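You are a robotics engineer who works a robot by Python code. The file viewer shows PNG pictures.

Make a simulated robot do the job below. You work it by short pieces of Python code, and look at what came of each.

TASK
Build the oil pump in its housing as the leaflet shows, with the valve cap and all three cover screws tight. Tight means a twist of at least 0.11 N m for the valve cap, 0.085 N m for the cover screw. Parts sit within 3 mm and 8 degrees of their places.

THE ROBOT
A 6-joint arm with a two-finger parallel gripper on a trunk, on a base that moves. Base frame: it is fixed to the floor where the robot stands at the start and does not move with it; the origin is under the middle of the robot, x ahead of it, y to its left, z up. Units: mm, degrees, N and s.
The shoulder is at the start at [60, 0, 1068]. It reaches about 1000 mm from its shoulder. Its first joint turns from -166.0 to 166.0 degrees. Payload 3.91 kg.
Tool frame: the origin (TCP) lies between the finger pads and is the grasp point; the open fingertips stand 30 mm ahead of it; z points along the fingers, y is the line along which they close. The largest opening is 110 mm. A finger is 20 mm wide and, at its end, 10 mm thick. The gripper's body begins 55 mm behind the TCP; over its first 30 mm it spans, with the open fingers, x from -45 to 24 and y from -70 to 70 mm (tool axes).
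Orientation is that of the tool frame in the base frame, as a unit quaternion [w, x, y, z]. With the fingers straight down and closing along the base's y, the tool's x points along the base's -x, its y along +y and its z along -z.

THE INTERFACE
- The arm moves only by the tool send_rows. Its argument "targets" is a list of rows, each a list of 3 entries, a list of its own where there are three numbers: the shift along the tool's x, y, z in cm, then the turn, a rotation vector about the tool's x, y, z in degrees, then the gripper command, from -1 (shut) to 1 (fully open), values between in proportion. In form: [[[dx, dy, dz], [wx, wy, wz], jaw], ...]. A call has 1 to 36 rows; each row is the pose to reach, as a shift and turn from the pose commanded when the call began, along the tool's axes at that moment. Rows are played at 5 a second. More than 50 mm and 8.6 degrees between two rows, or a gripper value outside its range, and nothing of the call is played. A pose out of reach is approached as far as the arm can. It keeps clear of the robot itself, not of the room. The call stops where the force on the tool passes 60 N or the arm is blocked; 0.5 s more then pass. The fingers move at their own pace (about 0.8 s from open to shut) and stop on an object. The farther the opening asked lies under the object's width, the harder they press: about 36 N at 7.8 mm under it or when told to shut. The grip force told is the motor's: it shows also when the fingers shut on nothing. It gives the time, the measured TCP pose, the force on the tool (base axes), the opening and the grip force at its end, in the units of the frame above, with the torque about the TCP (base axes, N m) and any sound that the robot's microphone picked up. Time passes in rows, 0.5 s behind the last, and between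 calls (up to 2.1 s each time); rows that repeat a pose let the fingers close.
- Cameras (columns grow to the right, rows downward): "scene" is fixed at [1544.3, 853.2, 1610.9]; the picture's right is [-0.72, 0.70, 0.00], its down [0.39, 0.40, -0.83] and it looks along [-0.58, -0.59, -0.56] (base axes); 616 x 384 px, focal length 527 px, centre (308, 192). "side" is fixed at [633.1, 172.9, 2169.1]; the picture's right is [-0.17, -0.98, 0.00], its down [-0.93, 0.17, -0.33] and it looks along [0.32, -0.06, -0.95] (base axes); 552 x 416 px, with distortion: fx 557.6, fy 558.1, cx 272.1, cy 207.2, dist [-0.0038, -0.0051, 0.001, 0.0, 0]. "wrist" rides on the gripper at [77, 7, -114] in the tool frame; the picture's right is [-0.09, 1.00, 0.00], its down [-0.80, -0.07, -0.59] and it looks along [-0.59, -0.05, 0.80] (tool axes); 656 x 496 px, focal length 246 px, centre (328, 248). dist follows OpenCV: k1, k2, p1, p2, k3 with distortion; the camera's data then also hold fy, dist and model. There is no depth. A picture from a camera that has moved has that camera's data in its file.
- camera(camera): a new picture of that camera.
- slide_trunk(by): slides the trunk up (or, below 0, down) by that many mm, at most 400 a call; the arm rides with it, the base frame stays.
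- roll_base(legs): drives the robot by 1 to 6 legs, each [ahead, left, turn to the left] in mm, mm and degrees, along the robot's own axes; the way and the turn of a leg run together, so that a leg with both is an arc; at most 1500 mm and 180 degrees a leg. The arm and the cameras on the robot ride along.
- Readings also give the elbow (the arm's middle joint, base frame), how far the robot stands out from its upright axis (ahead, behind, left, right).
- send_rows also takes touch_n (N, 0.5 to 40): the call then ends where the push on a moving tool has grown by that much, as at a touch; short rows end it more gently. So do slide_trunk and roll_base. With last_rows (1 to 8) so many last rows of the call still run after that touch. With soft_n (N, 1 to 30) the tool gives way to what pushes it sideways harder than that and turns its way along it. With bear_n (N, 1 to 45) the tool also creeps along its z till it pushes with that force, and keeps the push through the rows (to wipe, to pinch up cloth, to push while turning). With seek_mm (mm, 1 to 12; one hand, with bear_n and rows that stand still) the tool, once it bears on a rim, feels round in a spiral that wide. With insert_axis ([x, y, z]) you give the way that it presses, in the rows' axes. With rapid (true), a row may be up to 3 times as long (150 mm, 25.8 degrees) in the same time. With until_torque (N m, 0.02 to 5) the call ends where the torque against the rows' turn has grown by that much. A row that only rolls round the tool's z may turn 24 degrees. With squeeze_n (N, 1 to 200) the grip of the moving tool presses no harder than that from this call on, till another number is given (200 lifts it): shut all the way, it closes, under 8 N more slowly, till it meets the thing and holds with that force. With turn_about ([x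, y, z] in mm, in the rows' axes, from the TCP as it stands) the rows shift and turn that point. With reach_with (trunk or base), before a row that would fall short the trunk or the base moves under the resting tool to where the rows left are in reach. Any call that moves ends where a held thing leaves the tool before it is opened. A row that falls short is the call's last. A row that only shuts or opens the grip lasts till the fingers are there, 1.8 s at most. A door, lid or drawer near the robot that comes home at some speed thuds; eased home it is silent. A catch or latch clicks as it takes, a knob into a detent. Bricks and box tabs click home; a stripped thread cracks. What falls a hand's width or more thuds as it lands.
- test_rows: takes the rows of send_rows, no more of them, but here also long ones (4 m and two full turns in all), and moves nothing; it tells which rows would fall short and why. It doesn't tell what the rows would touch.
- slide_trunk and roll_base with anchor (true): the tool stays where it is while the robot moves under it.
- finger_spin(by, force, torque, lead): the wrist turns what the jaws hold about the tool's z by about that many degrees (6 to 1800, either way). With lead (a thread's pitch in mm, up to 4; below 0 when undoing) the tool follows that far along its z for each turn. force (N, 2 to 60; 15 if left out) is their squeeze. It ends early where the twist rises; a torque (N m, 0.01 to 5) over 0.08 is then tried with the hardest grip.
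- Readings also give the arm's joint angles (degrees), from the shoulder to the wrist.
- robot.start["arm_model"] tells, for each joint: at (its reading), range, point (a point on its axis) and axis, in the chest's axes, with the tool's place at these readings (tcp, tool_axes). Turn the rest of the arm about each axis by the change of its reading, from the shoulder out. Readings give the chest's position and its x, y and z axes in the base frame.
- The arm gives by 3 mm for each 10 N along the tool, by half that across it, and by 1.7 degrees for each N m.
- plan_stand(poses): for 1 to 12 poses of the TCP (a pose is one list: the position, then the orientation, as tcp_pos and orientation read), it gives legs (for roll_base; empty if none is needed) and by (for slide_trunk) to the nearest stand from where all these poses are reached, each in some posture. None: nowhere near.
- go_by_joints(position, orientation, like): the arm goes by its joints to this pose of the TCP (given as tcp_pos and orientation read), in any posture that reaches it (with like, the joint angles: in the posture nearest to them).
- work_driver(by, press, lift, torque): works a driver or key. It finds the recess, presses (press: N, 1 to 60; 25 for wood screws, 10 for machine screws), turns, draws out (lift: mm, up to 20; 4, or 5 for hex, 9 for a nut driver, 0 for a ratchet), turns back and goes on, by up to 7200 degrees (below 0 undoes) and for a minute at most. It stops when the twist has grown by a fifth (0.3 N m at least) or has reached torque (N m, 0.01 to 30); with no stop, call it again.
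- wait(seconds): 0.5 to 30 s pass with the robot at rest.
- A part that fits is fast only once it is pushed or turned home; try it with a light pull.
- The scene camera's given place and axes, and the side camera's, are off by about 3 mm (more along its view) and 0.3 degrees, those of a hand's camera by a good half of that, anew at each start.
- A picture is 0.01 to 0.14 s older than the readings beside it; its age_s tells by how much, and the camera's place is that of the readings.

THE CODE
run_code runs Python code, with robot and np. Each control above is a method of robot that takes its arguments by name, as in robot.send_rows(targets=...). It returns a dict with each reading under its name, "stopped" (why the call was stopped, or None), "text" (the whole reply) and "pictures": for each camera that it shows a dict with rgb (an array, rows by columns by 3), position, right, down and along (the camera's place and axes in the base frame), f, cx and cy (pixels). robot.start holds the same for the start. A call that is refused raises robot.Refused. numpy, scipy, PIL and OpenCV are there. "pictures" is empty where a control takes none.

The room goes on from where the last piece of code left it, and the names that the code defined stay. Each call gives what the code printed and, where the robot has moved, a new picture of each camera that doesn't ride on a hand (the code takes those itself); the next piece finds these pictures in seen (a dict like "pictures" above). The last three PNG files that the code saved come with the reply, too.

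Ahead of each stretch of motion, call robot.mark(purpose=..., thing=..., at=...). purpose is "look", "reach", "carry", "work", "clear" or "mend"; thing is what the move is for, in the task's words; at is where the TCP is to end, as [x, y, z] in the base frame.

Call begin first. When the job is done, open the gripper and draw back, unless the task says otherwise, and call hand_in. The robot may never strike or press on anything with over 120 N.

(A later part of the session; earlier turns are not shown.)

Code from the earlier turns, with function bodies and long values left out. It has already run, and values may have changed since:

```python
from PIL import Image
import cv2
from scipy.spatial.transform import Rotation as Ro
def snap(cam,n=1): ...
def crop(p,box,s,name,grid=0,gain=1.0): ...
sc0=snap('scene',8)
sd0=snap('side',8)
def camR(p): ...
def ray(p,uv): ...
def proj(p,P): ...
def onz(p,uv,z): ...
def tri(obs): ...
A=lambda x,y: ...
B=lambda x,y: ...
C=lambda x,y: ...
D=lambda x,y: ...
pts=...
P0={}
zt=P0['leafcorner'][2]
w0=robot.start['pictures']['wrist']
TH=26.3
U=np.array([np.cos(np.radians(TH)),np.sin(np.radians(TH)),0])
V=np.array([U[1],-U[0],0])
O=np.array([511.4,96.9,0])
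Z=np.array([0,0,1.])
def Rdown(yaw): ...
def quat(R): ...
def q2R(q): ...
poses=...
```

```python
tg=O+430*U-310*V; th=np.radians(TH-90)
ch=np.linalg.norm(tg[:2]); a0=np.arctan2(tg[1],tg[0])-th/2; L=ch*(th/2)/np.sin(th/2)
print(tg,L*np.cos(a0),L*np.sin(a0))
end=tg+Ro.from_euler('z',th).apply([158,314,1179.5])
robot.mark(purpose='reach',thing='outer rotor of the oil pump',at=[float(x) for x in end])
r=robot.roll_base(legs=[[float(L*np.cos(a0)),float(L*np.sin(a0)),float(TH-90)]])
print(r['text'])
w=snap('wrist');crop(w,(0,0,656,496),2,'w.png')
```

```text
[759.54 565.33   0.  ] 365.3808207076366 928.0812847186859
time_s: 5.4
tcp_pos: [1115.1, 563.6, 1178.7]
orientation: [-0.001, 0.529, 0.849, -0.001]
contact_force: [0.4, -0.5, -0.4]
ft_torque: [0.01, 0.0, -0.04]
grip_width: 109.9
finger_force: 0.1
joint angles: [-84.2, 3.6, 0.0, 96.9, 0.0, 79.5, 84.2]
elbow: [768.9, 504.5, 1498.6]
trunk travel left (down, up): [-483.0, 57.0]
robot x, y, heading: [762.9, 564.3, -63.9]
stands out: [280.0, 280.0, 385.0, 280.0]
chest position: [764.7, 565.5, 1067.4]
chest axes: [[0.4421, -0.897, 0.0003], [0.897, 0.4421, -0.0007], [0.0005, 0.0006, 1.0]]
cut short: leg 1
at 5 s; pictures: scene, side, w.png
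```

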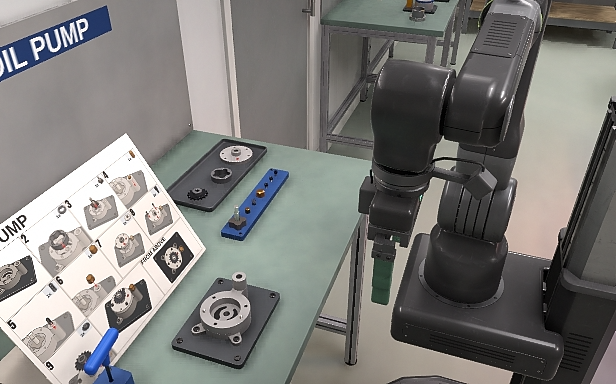

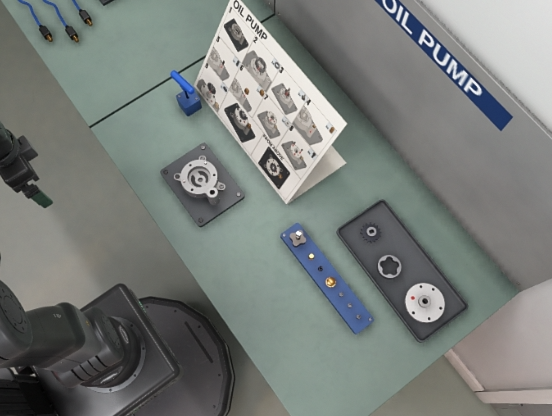

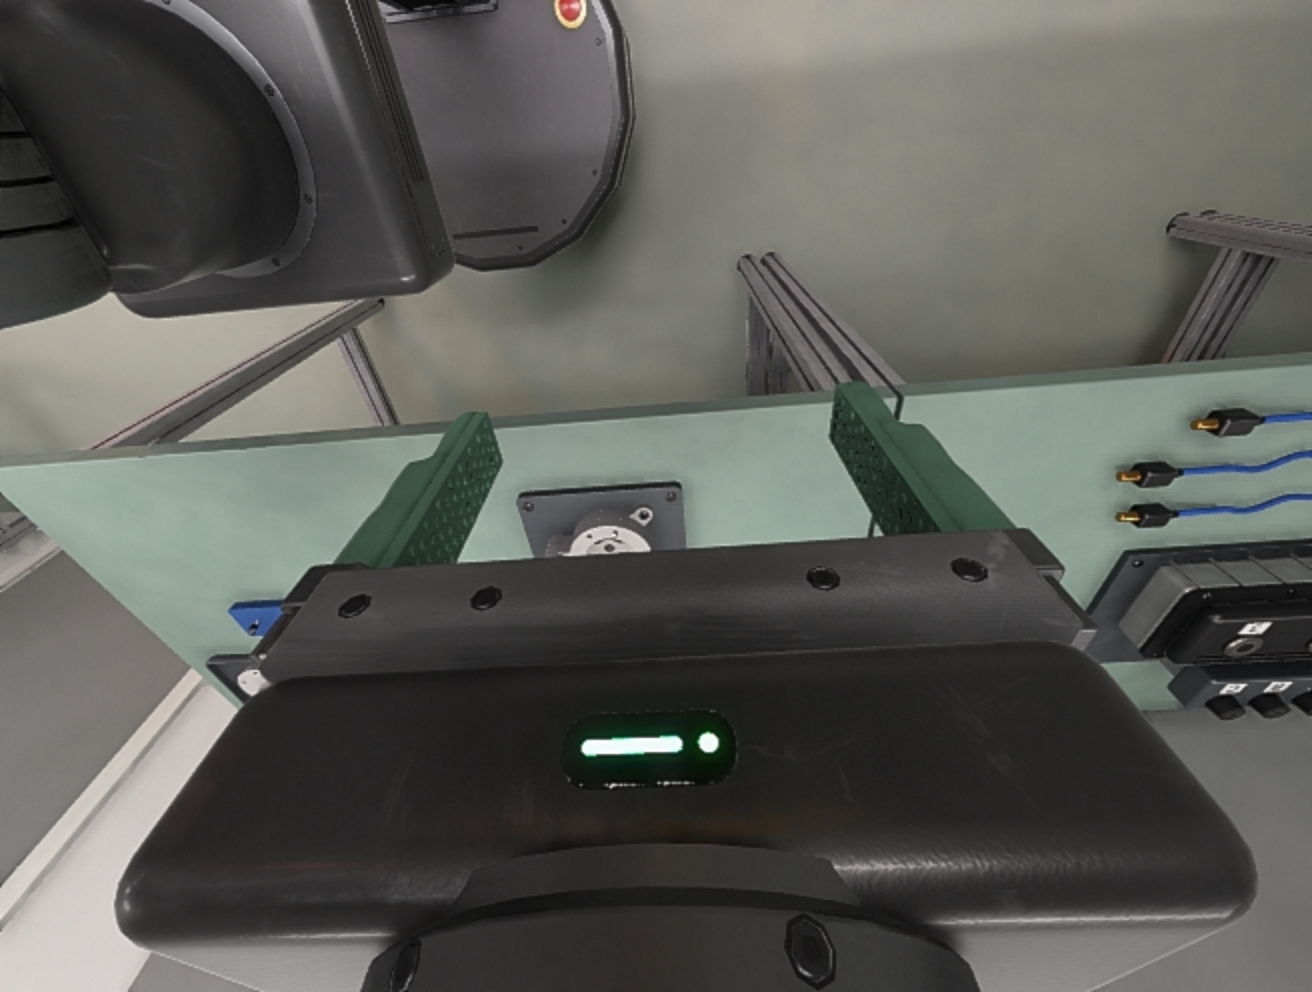

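```python
RB=np.array([V,U,Z]).T   # bench frame: x into the bench, y left along it
def b2w(p): return O+RB@np.asarray(p,float)
def w2b(p): return RB.T@(np.asarray(p,float)-O)
def camb(p):
    q=dict(p);q['position']=w2b(p['position'])
    for k in('right','down','along'):q[k]=RB.T@p[k]
    return q
PB={k:w2b(v) for k,v in P0.items()}
SC0=camb(sc0);SD0=camb(sd0)
S={'jaw':110.}
LOG=[]
def yawof(R): return np.degrees(np.arctan2(-R[1,0],-R[0,0]))
def upd(r,show=True):
    S['p']=w2b(r['tcp_pos']);S['R']=RB.T@q2R(r['orientation']);S['r']=r;S['F']=RB.T@np.array(r['contact_force'])
    LOG.append({k:v for k,v in r.items() if k!='pictures'})
    if show:
        print('t',r['time_s'],'p',S['p'],'yaw %.2f'%yawof(S['R']),'tilt',np.degrees(S['R'][:2,2]),'F',S['F'],'T',RB.T@np.array(r['ft_torque']),'w',r['grip_width'],'gf',r['finger_force'],'J',r['joint angles'],'stopped',r['stopped'])
        std=('time_s','tcp_pos','orientation','contact_force','ft_torque','grip_width','finger_force','joint angles','elbow','trunk travel','robot x','stands out','chest')
        for l in r['text'].split('\n'):
            if not l.startswith(std): print('   >',l)
    return r
upd(r)
def mark(purpose,thing,p): robot.mark(purpose=purpose,thing=thing,at=[float(x) for x in b2w(p)])
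def jawv(w): return float(np.clip(w/55.-1,-1,1))
def mkrows(poses,base=None):
    p0,R0=base if base else (S['p'],S['R'])
    return [[[float(x) for x in R0.T@(np.asarray(p)-p0)/10],[float(x) for x in Ro.from_matrix(R0.T@R).as_rotvec(degrees=True)],jawv(j)] for p,R,j in poses]
def path(wps,yaw=None,jaw=None,v=220.,R=None,rad=40.,jspan=(0,0.7),rspan=(0,1),acc=500.):
    P=[S['p'].copy()]+[np.array(w,float) for w in wps]
    pts=[P[0]]
    for i in range(1,len(P)-1):
        a=P[i-1]-P[i];b=P[i+1]-P[i];la=np.linalg.norm(a);lb=np.linalg.norm(b)
        A_=P[i]+a/la*min(rad,la/2);B_=P[i]+b/lb*min(rad,lb/2)
        for t in np.linspace(0,1,12): pts.append((1-t)**2*A_+2*t*(1-t)*P[i]+t*t*B_)
    pts.append(P[-1]);pts=np.array(pts)
    s=np.r_[0,np.cumsum(np.linalg.norm(np.diff(pts,axis=0),axis=1))];L=max(s[-1],1e-6)
    R0=S['R'];R1=R if R is not None else Rdown(yaw if yaw is not None else yawof(R0))
    rv=Ro.from_matrix(R0.T@R1).as_rotvec();j0=S['jaw'];j1=j0 if jaw is None else jaw
    vv=min(v,np.sqrt(L*acc));T=L/vv+vv/acc;fa=min(0.5,max(0.15,vv/acc/T))
    n=max(1,int(np.ceil(T*5)))
    while True:
        t=np.arange(0,n+1)/n
        f=np.where(t<fa,t*t/(2*fa),np.where(t>1-fa,1-fa-(1-t)**2/(2*fa),t-fa/2))/(1-fa)
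        g=np.clip((f-rspan[0])/(rspan[1]-rspan[0]),0,1)
        if np.diff(f).max()*L<48 and np.diff(g).max()*np.degrees(np.linalg.norm(rv))<8.3: break
        n+=1
    out=[]
    for ti,fi,gi in list(zip(t,f,g))[1:]:
        p=np.array([np.interp(fi*L,s,pts[:,k]) for k in range(3)])
        out.append((p,R0@Ro.from_rotvec(rv*gi).as_matrix(),j1 if ti>=jspan[0] else j0))
    return out
def run(poses,show=True,**kw):
    r=robot.send_rows(targets=mkrows(poses),**kw);S['jaw']=poses[-1][2];S['aim']=poses[-1];return upd(r,show)
def go(wps,yaw=None,jaw=None,v=220.,R=None,rad=40.,jspan=(0,0.7),rspan=(0,1),**kw):
    return run(path(wps,yaw,jaw,v,R,rad,jspan,rspan),**kw)
W={}
def wpic(name,n=3,save=True):
    p=camb(snap('wrist',n));p['tcp']=S['p'].copy();p['R']=S['R'].copy();p['w']=S['r']['grip_width'];p['J']=S['r']['joint angles'];W[name]=p
    if save: crop(p,(0,0,656,330),2.5,'w.png',50)
    return p
print(robot.test_rows(targets=mkrows([(np.array(p,float),Rdown(y),110) for p,y in [([270,350,990],0),([389,218,950],0),([389,218,895],0),([399,107,890],60),([399,107,1000],60),([149,666,900],0),([248,867,1090],90)]]))['text'])
mark('reach','outer rotor',[389,218,898])
go([[120,480,1090],[275,335,1000]],yaw=0,jaw=76,rad=150)
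wpic('a1')
```

```text
t 5.4 p [-150.91  747.99 1178.7 ] yaw -0.15 tilt [-0.04 -0.16] F [ 0.63  0.14 -0.4 ] T [ 0.    0.01 -0.04] w 109.9 gf 0.1 J [-84.2, 3.6, 0.0, 96.9, 0.0, 79.5, 84.2] stopped None
   > cut short: leg 1
every row is in reach
t 10.0 p [278.18 336.03 999.7 ] yaw -0.06 tilt [-0.04 -0.16] F [ 0.26  0.76 -0.1 ] T [-0.    0.01 -0.02] w 76.0 gf 0.1 J [3.3, 40.3, 0.0, 79.5, -0.1, 60.1, -3.3] stopped None
   > joints allow a turn about the tool's z of: [170.0, -160.0]
at 10 s; pictures: scene, side, w.png
```

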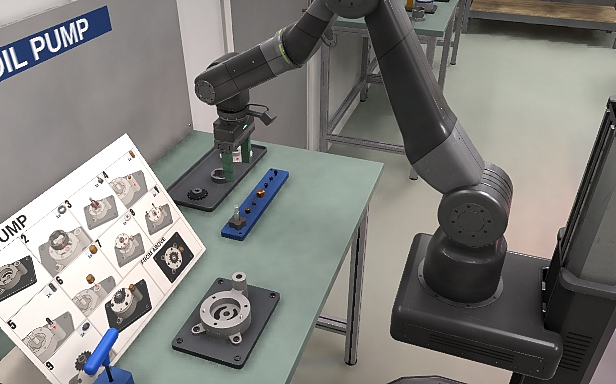

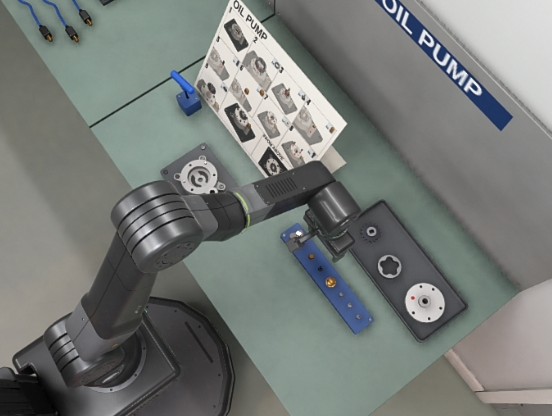

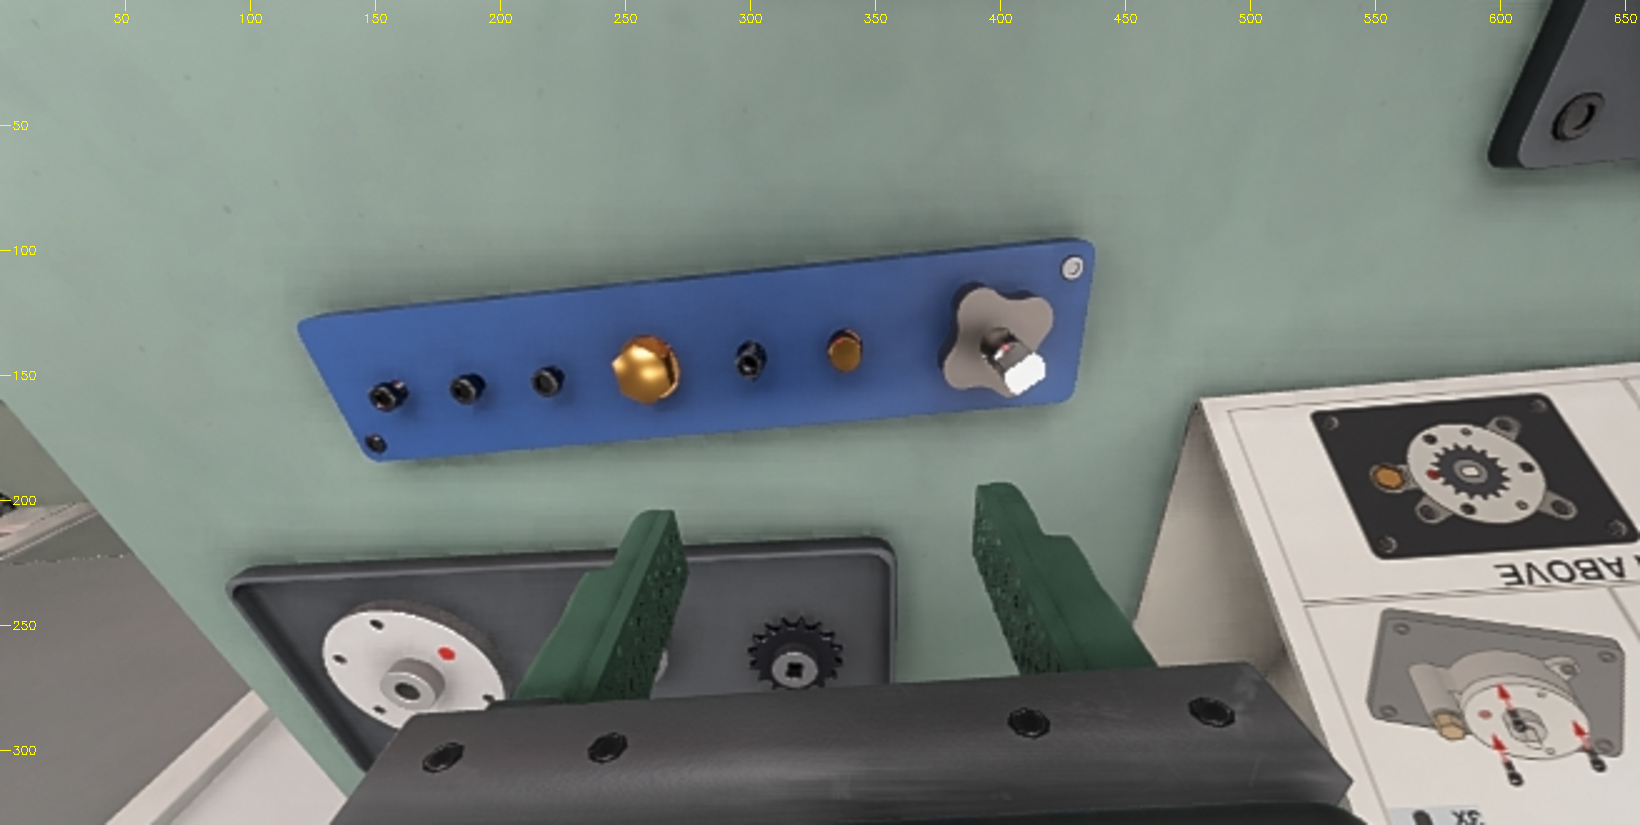

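```python
crop(W['a1'],(130,90,450,195),5,'a.png',20)
go([[389,218.5,925]],yaw=0)
p=wpic('a2')
crop(p,(250,140,410,280),8,'b.png',10)
```

```text
t 11.9 p [387.   217.22 925.3 ] yaw -0.06 tilt [0.23 0.28] F [ 0.31  0.18 -0.2 ] T [ 0.01  0.   -0.01] w 76.0 gf 0.1 J [13.2, 61.2, 0.0, 51.6, 0.3, 67.0, -13.4] stopped None
   > joints allow a turn about the tool's z of: [180.0, -150.0]
at 12 s; pictures: scene, side, a.png, w.png, b.png
```

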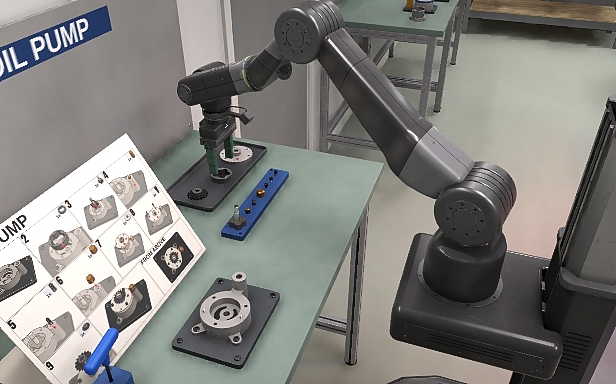

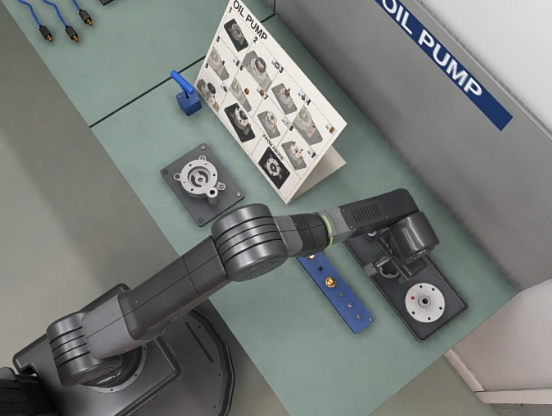

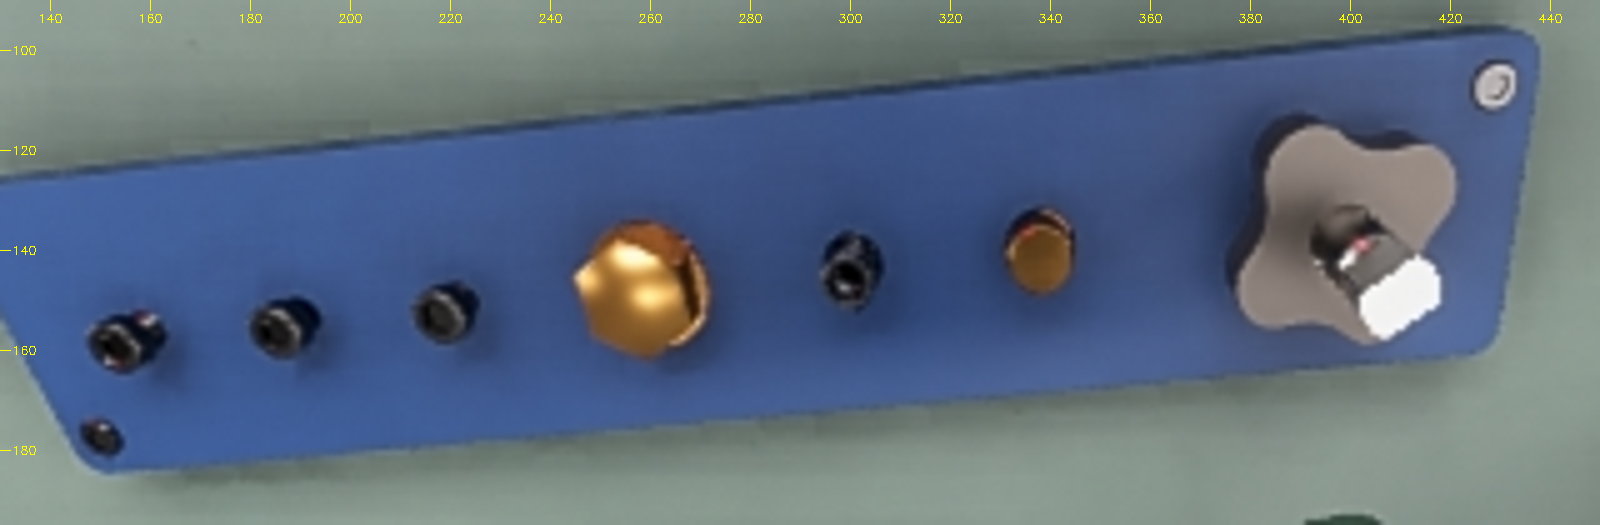

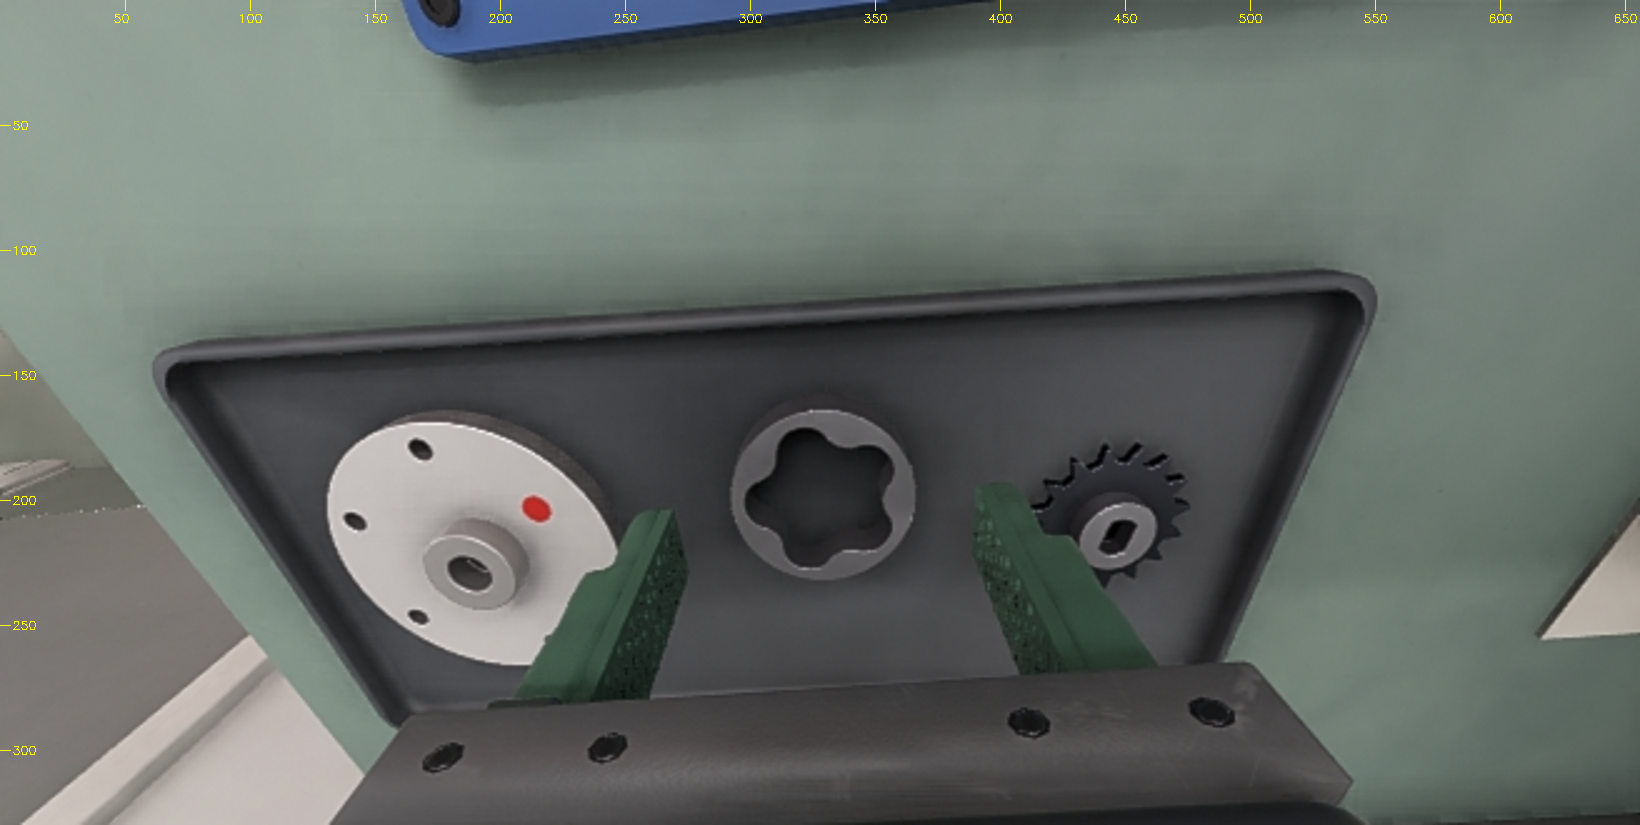

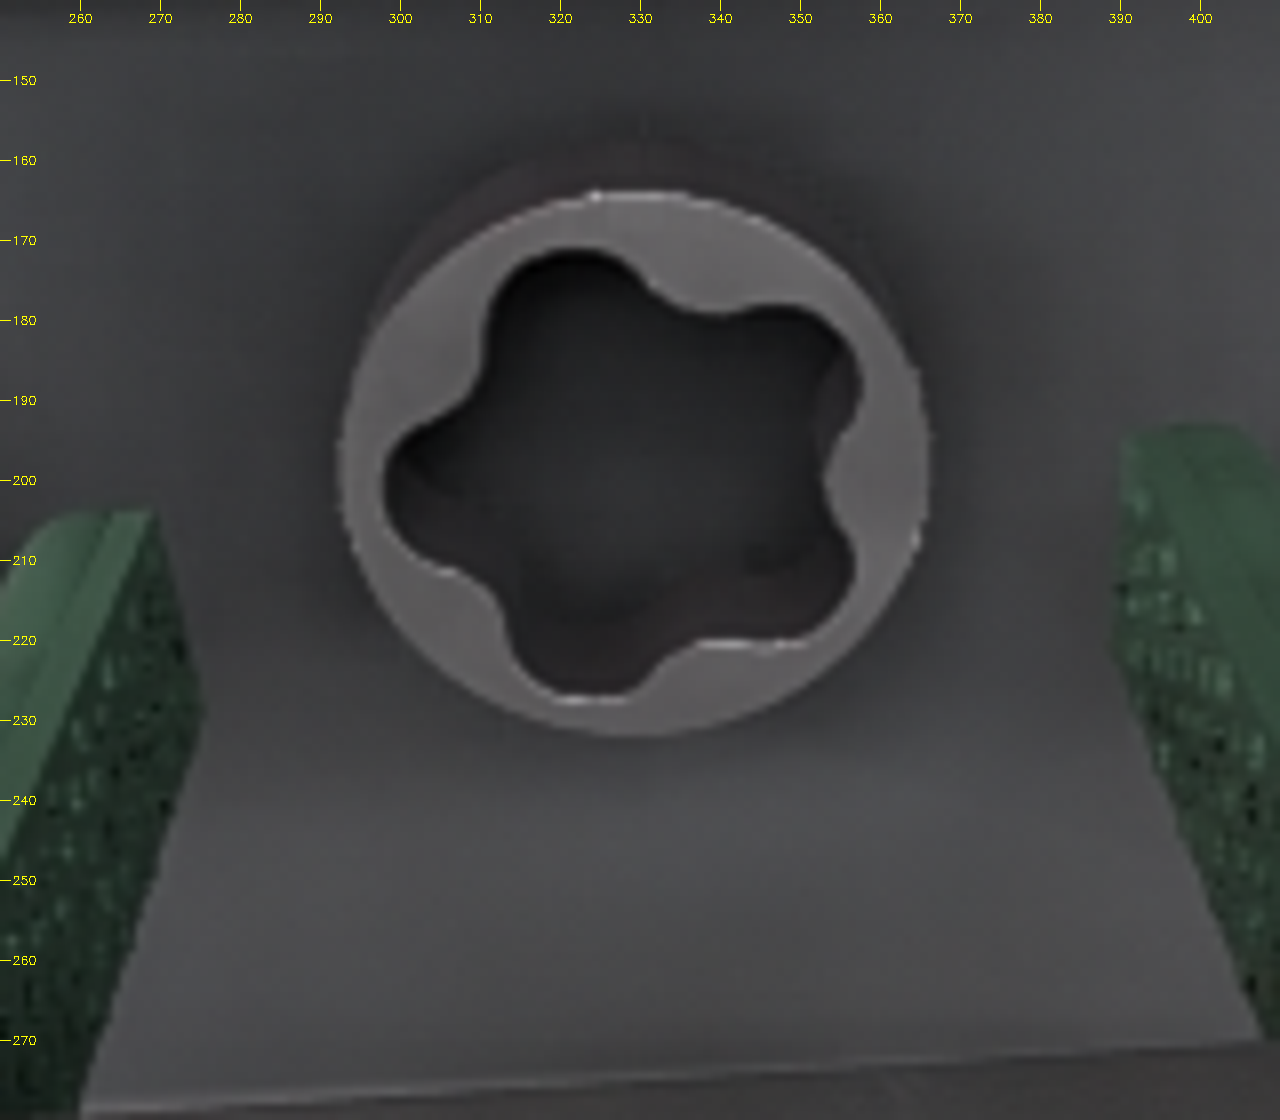

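```python
from scipy.ndimage import map_coordinates,gaussian_filter,gaussian_filter1d
from scipy.optimize import least_squares
def samp(p,P,order=3):
    uv=proj(p,P).astype(np.float32)-0.5
    sh=uv.shape[:-1]
    uv=uv.reshape(sh[0],-1,2)
    return cv2.remap(p['rgb'].astype(np.float32),uv[...,0],uv[...,1],cv2.INTER_CUBIC).reshape(sh+(3,))
def ortho(p,c,h,s,gain=1.,step=5,circ=(),marks=()):
    # picture: right = +y, down = +x (as the hand camera at yaw 0)
    n=int(2*h*s);g=(np.arange(n)+.5)/s-h
    Y,X=np.meshgrid(c[1]+g,c[0]+g);a=np.clip(samp(p,np.stack([X,Y,X*0+c[2]],-1)),0,255)
    a=np.ascontiguousarray((255*(a/255)**(1/gain)).astype(np.uint8))
    for y in np.arange(np.ceil((c[1]-h)/step)*step,c[1]+h,step):
        k=int((y-c[1]+h)*s);cv2.line(a,(k,0),(k,8),(255,255,0));cv2.putText(a,'%d'%y,(k-12,20),0,.38,(255,255,0))
    for x in np.arange(np.ceil((c[0]-h)/step)*step,c[0]+h,step):
        k=int((x-c[0]+h)*s);cv2.line(a,(0,k),(8,k),(255,255,0));cv2.putText(a,'%d'%x,(10,k+4),0,.38,(255,255,0))
    for x,y,r_ in circ: cv2.circle(a,(int((y-c[1]+h)*s*16),int((x-c[0]+h)*s*16)),int(r_*s*16),(0,255,255),1,cv2.LINE_AA,4)
    for x,y in marks: cv2.circle(a,(int((y-c[1]+h)*s*16),int((x-c[0]+h)*s*16)),20,(255,0,255),-1,cv2.LINE_AA,4)
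    return a
def save(ims,name):
    H=max(i.shape[0] for i in ims)
    Image.fromarray(np.hstack([np.pad(i,((0,H-i.shape[0]),(0,4),(0,0))) for i in ims])).save(name)
def edges(p,c,r0,r1,angs,sign=0,ch=None):
    rr=np.arange(r0,r1,0.05);a=np.radians(angs)
    P=np.stack([c[0]+np.outer(np.cos(a),rr),c[1]+np.outer(np.sin(a),rr),np.full((len(a),len(rr)),c[2])],-1)
    I=samp(p,P);G=gaussian_filter1d(I,5,axis=1,order=1,mode='nearest')
    g=np.linalg.norm(G,axis=2) if sign==0 else sign*(G.mean(2) if ch is None else G@np.array(ch))
    k=g.argmax(1);return P[np.arange(len(a)),k,:2],g.max(1)
def fitc(p,c,r,tol=2.,sign=0,angs=None,fixr=False,ch=None,it=3,ret=False):
    angs=np.arange(0,360,4) if angs is None else np.asarray(angs);c=np.array(c,float)
    for i in range(it):
        E,g=edges(p,c,max(r-tol,0.2),r+tol,angs,sign,ch)
        f=lambda x:np.hypot(*(E-x[:2]).T)-(r if fixr else x[2])
        s=least_squares(f,[c[0],c[1],r],loss='cauchy',f_scale=.15);c[:2]=s.x[:2]
        if not fixr:r=s.x[2]
        tol=max(tol*.6,.8)
    o=np.array([c[0],c[1],r,np.median(abs(s.fun))])
    if ret: return o,proj(p,np.c_[E,np.full(len(E),c[2])][abs(s.fun)<.35])
    return o
for k in('a1','a2'):
    p=W[k];print(k,p['R'].T@(p['position']-p['tcp']),np.round(Ro.from_matrix(p['R'].T@camR(p)).as_rotvec(degrees=True),3))
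print('outer',fitc(W['a2'],[389,218.5,873.5],27,3,-1),fitc(SD0,[389,218.5,873.5],27,3,-1))
def cen(p,c,r,**k):
    o=fitc(p,c,r,**k);return proj(p,[o[0],o[1],c[2]])
for nm,r_,sg in[('red',4,-1),('cover',5,1),('c5',2.7,1),('c4',2.7,1),('c3',2.7,1),('sprk',11,-1)]:
    ob=[(W[k],cen(W[k],PB[nm],r_,tol=3,sign=sg)) for k in('a1','a2')]
    print(nm,PB[nm],[onz(p,uv,PB[nm][2]) for p,uv in ob],tri(ob))
def toolcam(p):
    q=dict(p);R=p['R']@np.diag([-1,1,-1.])  # hand frame: as the bench frame at yaw 0
    q['position']=R.T@(p['position']-p['tcp'])
    for k in('right','down','along'):q[k]=R.T@p[k]
    return q
save([ortho(W['a2'],[389,218.5,873.5],35,10,1.5),ortho(toolcam(W['a2']),[0,0,-30],55,7,1.5,10,marks=[(a,b) for a in(-10,10) for b in(-38,38)])],'a.png')
```

```text
a1 [  78.02    7.34 -113.77] [-27.68 -30.13  91.5 ]
a2 [  75.69    6.66 -115.08] [-27.54 -30.    91.56]
outer [390.99 218.24  27.15   0.07] [387.37 218.29  27.77   0.16]
red [385.18 129.56 869.55] [array([385.05, 128.83, 869.55]), array([387.29, 129.47, 869.55])] (array([387.7 , 127.33, 866.99]), array([1.04, 1.04]))
cover [399.47 107.55 881.16] [array([398.45, 112.39, 881.16]), array([400.95, 109.68, 881.16])] (array([406.17, 103.24, 872.05]), array([0.09, 0.09]))
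c5 [363.43 102.53 869.69] [array([361.47, 103.68, 869.69]), array([362.84, 104.49, 869.69])] (array([363.14, 102.32, 867.56]), array([0.7, 0.7]))
c4 [384.12  70.99 868.49] [array([384.18,  75.42, 868.49]), array([385.6 ,  72.03, 868.49])] (array([388.47,  67.82, 862.57]), array([0.9, 0.9]))
c3 [421.98  73.09 868.51] [array([421.3 ,  77.49, 868.51]), array([423.41,  75.62, 868.51])] (array([428.95,  68.31, 860.05]), array([0.02, 0.02]))
sprk [409.53 310.72 872.83] [array([408.66, 311.66, 872.83]), array([410.1 , 309.66, 872.83])] (array([411.86, 311.26, 869.46]), array([0.22, 0.22]))
at 12 s; pictures: a.png
```

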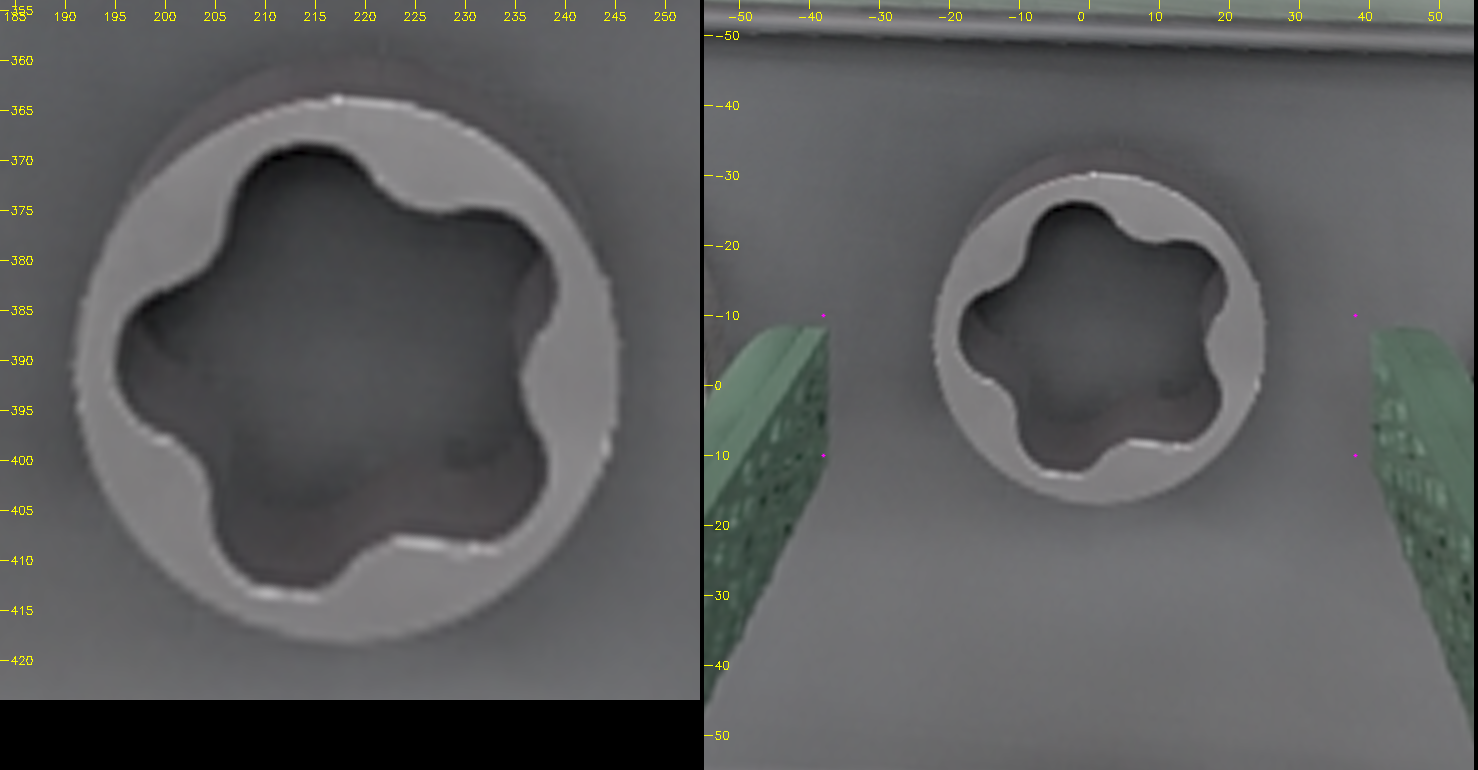

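```python
for i in range(3):
    r=robot.camera(camera='wrist');print(r['text'].replace('\n',' | '),r.keys(), w2b(r['pictures']['wrist']['position']))
print(W['a2']['position'],W['a1']['position'])
p=robot.start['pictures']['wrist'];R=q2R(robot.start['orientation']);print(R.T@(p['position']-robot.start['tcp_pos']),np.round(Ro.from_matrix(R.T@camR(p)).as_rotvec(degrees=True),3))
print(LOG[-1]['text']);print(LOG[-2]['text'])
```

```text
taken dict_keys(['stopped', 'text', 'taken', 'pictures']) [ 310.86  223.39 1040.1 ]
taken dict_keys(['stopped', 'text', 'taken', 'pictures']) [ 310.86  223.39 1040.1 ]
taken dict_keys(['stopped', 'text', 'taken', 'pictures']) [ 310.86  223.39 1040.1 ]
[ 310.86  223.39 1040.1 ] [ 200.24  343.76 1113.5 ]
[  76.96    6.62 -114.87] [-27.69 -30.2   91.6 ]
time_s: 11.9
tcp_pos: [877.6, -153.8, 925.3]
orientation: [0.003, 0.528, 0.849, 0.001]
contact_force: [0.3, -0.2, -0.2]
ft_torque: [0.01, -0.01, -0.01]
grip_width: 76.0
finger_force: 0.1
joint angles: [13.2, 61.2, 0.0, 51.6, 0.3, 67.0, -13.4]
elbow: [872.0, 166.7, 1315.9]
joints allow a turn about the tool's z of: [180.0, -150.0]
trunk travel left (down, up): [-483.0, 57.0]
robot x, y, heading: [762.9, 564.3, -63.9]
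stands out: [758.0, 280.0, 280.0, 280.0]
chest position: [763.6, 562.0, 1067.4]
chest axes: [[0.4422, -0.8969, -0.0019], [0.8969, 0.4422, 0.0007], [0.0003, -0.002, 1.0]]
time_s: 10.0
tcp_pos: [935.9, -3.6, 999.7]
orientation: [-0.001, 0.528, 0.849, -0.001]
contact_force: [0.8, 0.1, -0.1]
ft_torque: [0.01, 0.01, -0.02]
grip_width: 76.0
finger_force: 0.1
joint angles: [3.3, 40.3, 0.0, 79.5, -0.1, 60.1, -3.3]
elbow: [886.0, 292.1, 1425.0]
joints allow a turn about the tool's z of: [170.0, -160.0]
trunk travel left (down, up): [-483.0, 57.0]
robot x, y, heading: [762.9, 564.3, -63.9]
stands out: [633.0, 280.0, 280.0, 280.0]
chest position: [764.1, 562.6, 1067.5]
chest axes: [[0.4422, -0.8969, -0.0013], [0.8969, 0.4422, 0.0002], [0.0004, -0.0013, 1.0]]
at 12 s; pictures: none, as the robot has not moved
```

```python
upd(robot.wait(seconds=0.5))
p=wpic('a2b',save=False);print(p['position'],p['R'].T@(p['position']-p['tcp']),np.round(Ro.from_matrix(p['R'].T@camR(p)).as_rotvec(degrees=True),3))
print(fitc(p,[389,218.5,873.5],27,3,-1))
```

```text
t 12.4 p [387.   217.44 925.4 ] yaw -0.06 tilt [0.23 0.28] F [ 0.76 -0.94  0.6 ] T [-0.01  0.   -0.02] w 76.0 gf 0.0 J [13.2, 61.2, 0.0, 51.6, 0.3, 66.9, -13.4] stopped None
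   > mean force: [0.11, 0.56, 0.24]
[ 310.81  223.75 1040.1 ] [  75.73    6.8  -114.98] [-27.57 -30.08  91.55]
[390.99 218.3   27.14   0.08]
at 12 s; pictures: scene, side
```

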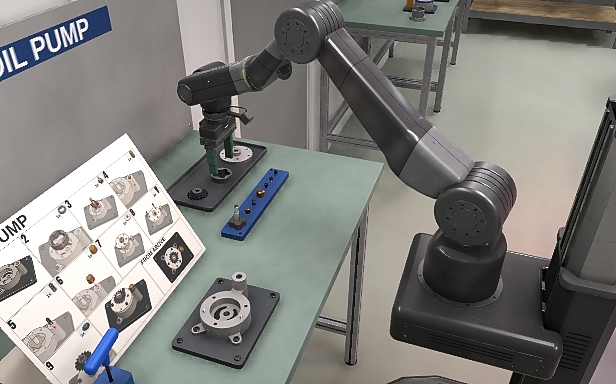

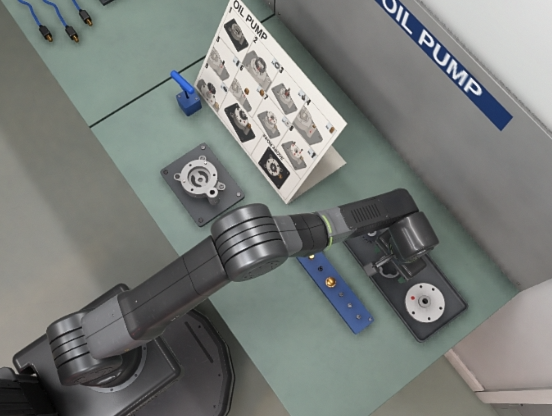

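```python
FL=np.diag([-1,1,-1.])
RC=FL@Ro.from_rotvec([-27.63,-30.12,91.55],degrees=True).as_matrix()
PC=np.array([-77,7,114.3])
def hand(p):
    q=dict(p);q['position']=PC.copy();q['right'],q['down'],q['along']=RC.T;return q
ims=[]
for p,wd in((w0,109.9),(W['a2'],76)):
    for s in(-1,1): ims.append(ortho(hand(p),[3,s*wd/2,-30],16,14,1.6,5))
save(ims,'a.png')
```

```text
at 12 s; pictures: a.png
```

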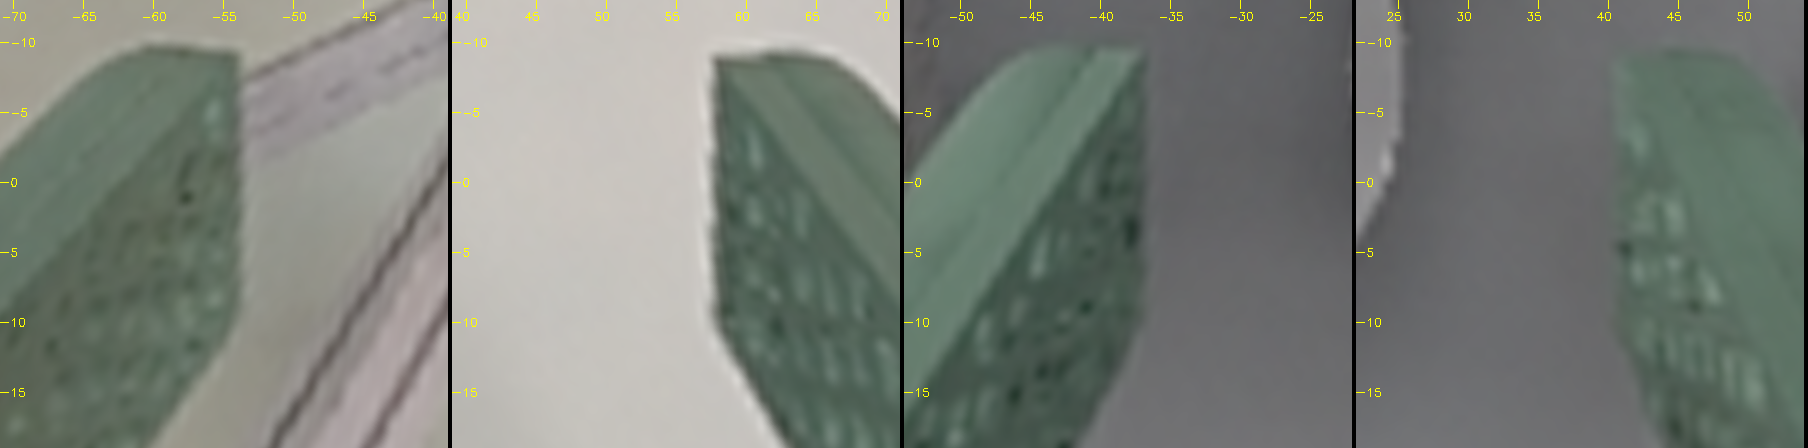

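```python
PN=np.array([-77,7,114.3]);PC=np.array([-77.1,5.1,113.0])
def fixcam(p):
    if 'H' in p: return p
    p['H']=camR(p)@RC.T;u_,s_,v_=np.linalg.svd(p['H']);p['H']=u_@v_
    p['pos0']=p['position'].copy();p['T']=p['position']-p['H']@PN
    p['position']=p['T']+p['H']@PC;return p
for p in W.values(): fixcam(p)
def upd(r,show=True):
    S['pm']=w2b(r['tcp_pos']);S['Rm']=RB.T@q2R(r['orientation']);S['r']=r;S['F']=RB.T@np.array(r['contact_force'])
    LOG.append({k:v for k,v in r.items() if k!='pictures'})
    if show:
        print('t',r['time_s'],'p',S['pm'],'yaw %.2f'%yawof(S['Rm']),'tilt',np.degrees(S['Rm'][:2,2]),'F',S['F'],'T',RB.T@np.array(r['ft_torque']),'w',r['grip_width'],'gf',r['finger_force'],'J',r['joint angles'],'stopped',r['stopped'])
        std=('time_s','tcp_pos','orientation','contact_force','ft_torque','grip_width','finger_force','joint angles','elbow','trunk travel','robot x','stands out','chest','joints allow')
        for l in r['text'].split('\n'):
            if not l.startswith(std): print('   >',l)
    return r
def run(poses,show=True,**kw):
    r=robot.send_rows(targets=mkrows(poses),**kw);upd(r,show)
    S['jaw']=poses[-1][2];S['p']=np.array(poses[-1][0],float);S['R']=poses[-1][1]
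    if r['stopped'] or any(k in kw for k in('bear_n','soft_n')) or np.linalg.norm(S['p']-S['pm'])>5:
        S['p']=S['pm'].copy();print('   (resynced)')
        if abs(yawof(S['R'])-yawof(S['Rm']))>1: S['R']=Rdown(yawof(S['Rm']))
    return r
def wpic(name,n=3,save=True):
    p=fixcam(camb(snap('wrist',n)));p['tcp']=S['pm'].copy();p['cmd']=S['p'].copy();p['R']=S['Rm'].copy();p['w']=S['r']['grip_width'];p['J']=S['r']['joint angles'];W[name]=p
    print(name,'camTCP',p['T'],'yaw %.2f'%yawof(p['H']@FL),'tilt',np.degrees((p['H']@FL)[:2,2]),'cmd',S['p'])
    if save: crop(p,(0,0,656,330),2.5,'w.png',50)
    return p
def hold(jaw,n=1): return [(S['p'].copy(),S['R'],jaw)]*n
def tilted(yaw,tx,ty): return Ro.from_rotvec([ty,-tx,0],degrees=True).as_matrix()@Rdown(yaw)
S['R']=tilted(0,0.15,0.3);print(np.degrees(S['R'][:2,2]))
S['p']=W['a2b']['T'].copy();print(S['p'])
o=fitc(W['a2b'],[389,218.5,873.3],27,3,-1);print(o)
tg=np.array([o[0],o[1],897.0])
mark('reach','outer rotor',tg)
ps=path([tg],yaw=0,jaw=66,v=80)
run(ps+[(tg,Rdown(0),0)],squeeze_n=25)
p=wpic('a3')
print(fitc(p,[389,218.5,873.3],27,3,-1),fitc(hand(p),[0,0,-23.7],27,3,-1))
```

```text
[0.15 0.3 ]
[388.14 217.2  926.  ]
[390.36 216.44  26.96   0.08]
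t 14.6 p [389.99 218.08 897.9 ] yaw -0.06 tilt [ 0.06 -0.1 ] F [0.31 0.18 0.4 ] T [-0.03 -0.01 -0.03] w 55.6 gf 21.7 J [13.1, 63.6, 0.0, 51.8, -0.1, 64.4, -13.1] stopped None
a3 camTCP [389.21 216.71 897.22] yaw 0.01 tilt [ 0.01 -0.08] cmd [390.36 216.44 897.  ]
[388.76 217.02  26.75   0.08] [-0.59  0.35 26.7   0.08]
at 15 s; pictures: scene, side, w.png
```

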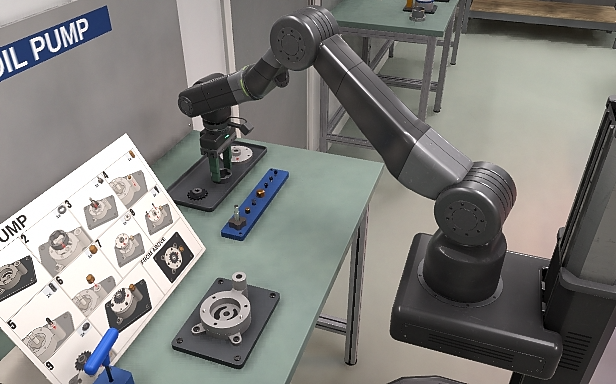

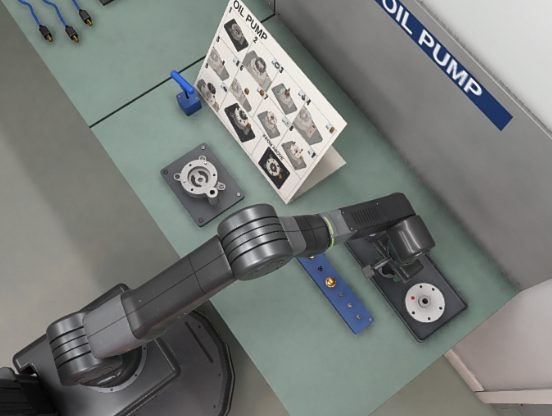

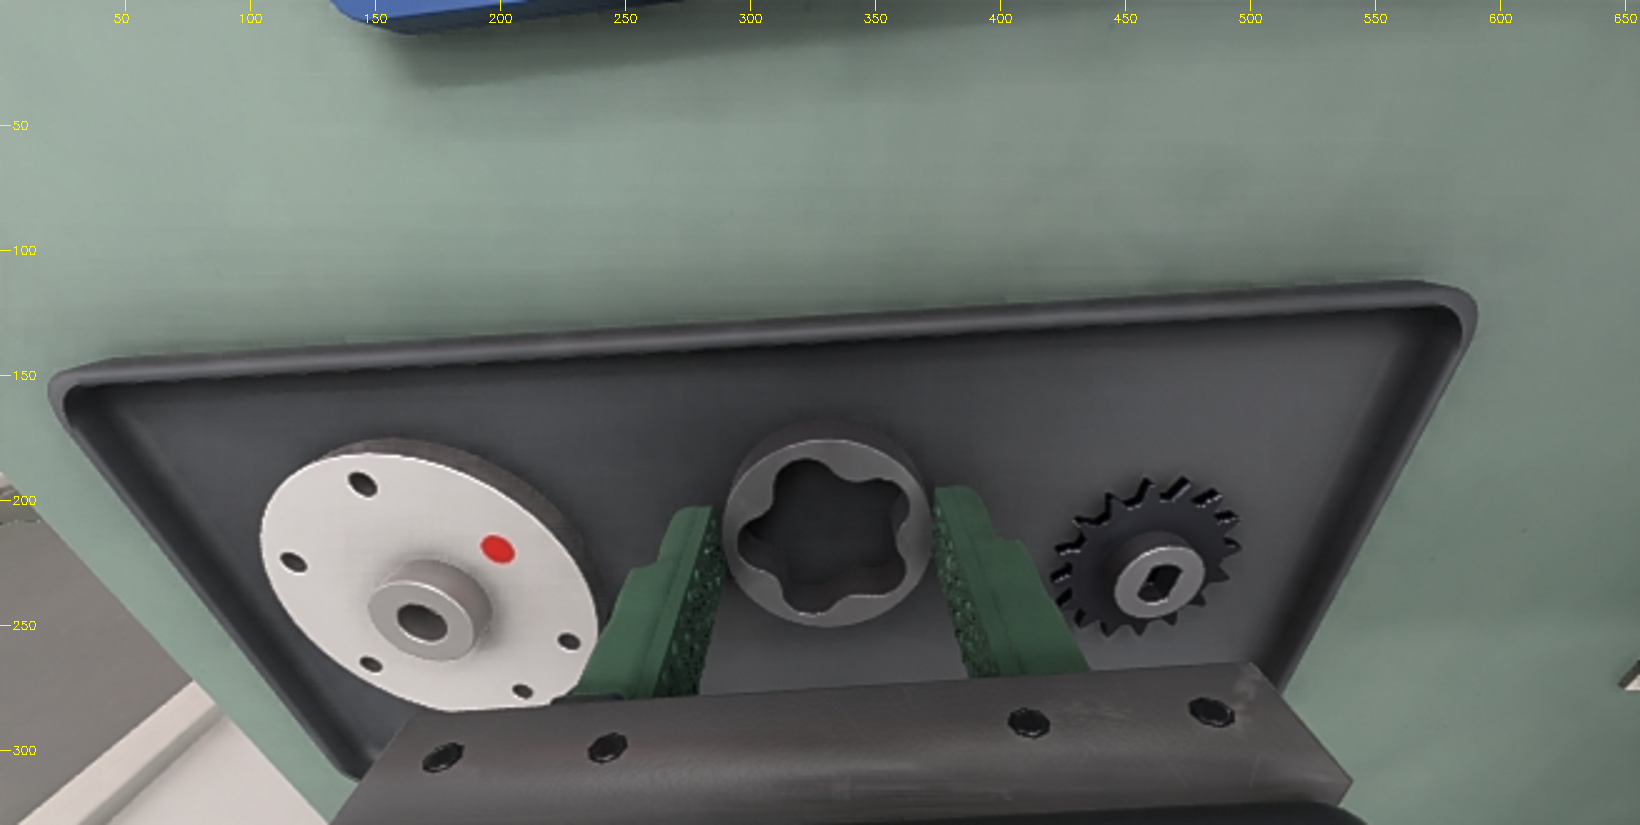

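```python
p=wpic('a3b',6,save=False)
crop(p,(260,155,400,265),10,'a.png',10,gain=1.6)
sc=camb(snap('scene',4));crop(sc,(195,145,245,195),20,'b.png',5,gain=1.4)
print(proj(sc,[S['pm']+[a,b,-30] for a in(-10,10) for b in(27.8,37.8)]))
```

```text
a3b camTCP [389.21 216.71 897.22] yaw 0.01 tilt [ 0.01 -0.08] cmd [390.36 216.44 897.  ]
[[220.33 181.11]
 [218.55 183.07]
 [213.48 179.74]
 [211.66 181.69]]
at 15 s; pictures: a.png, b.png
```

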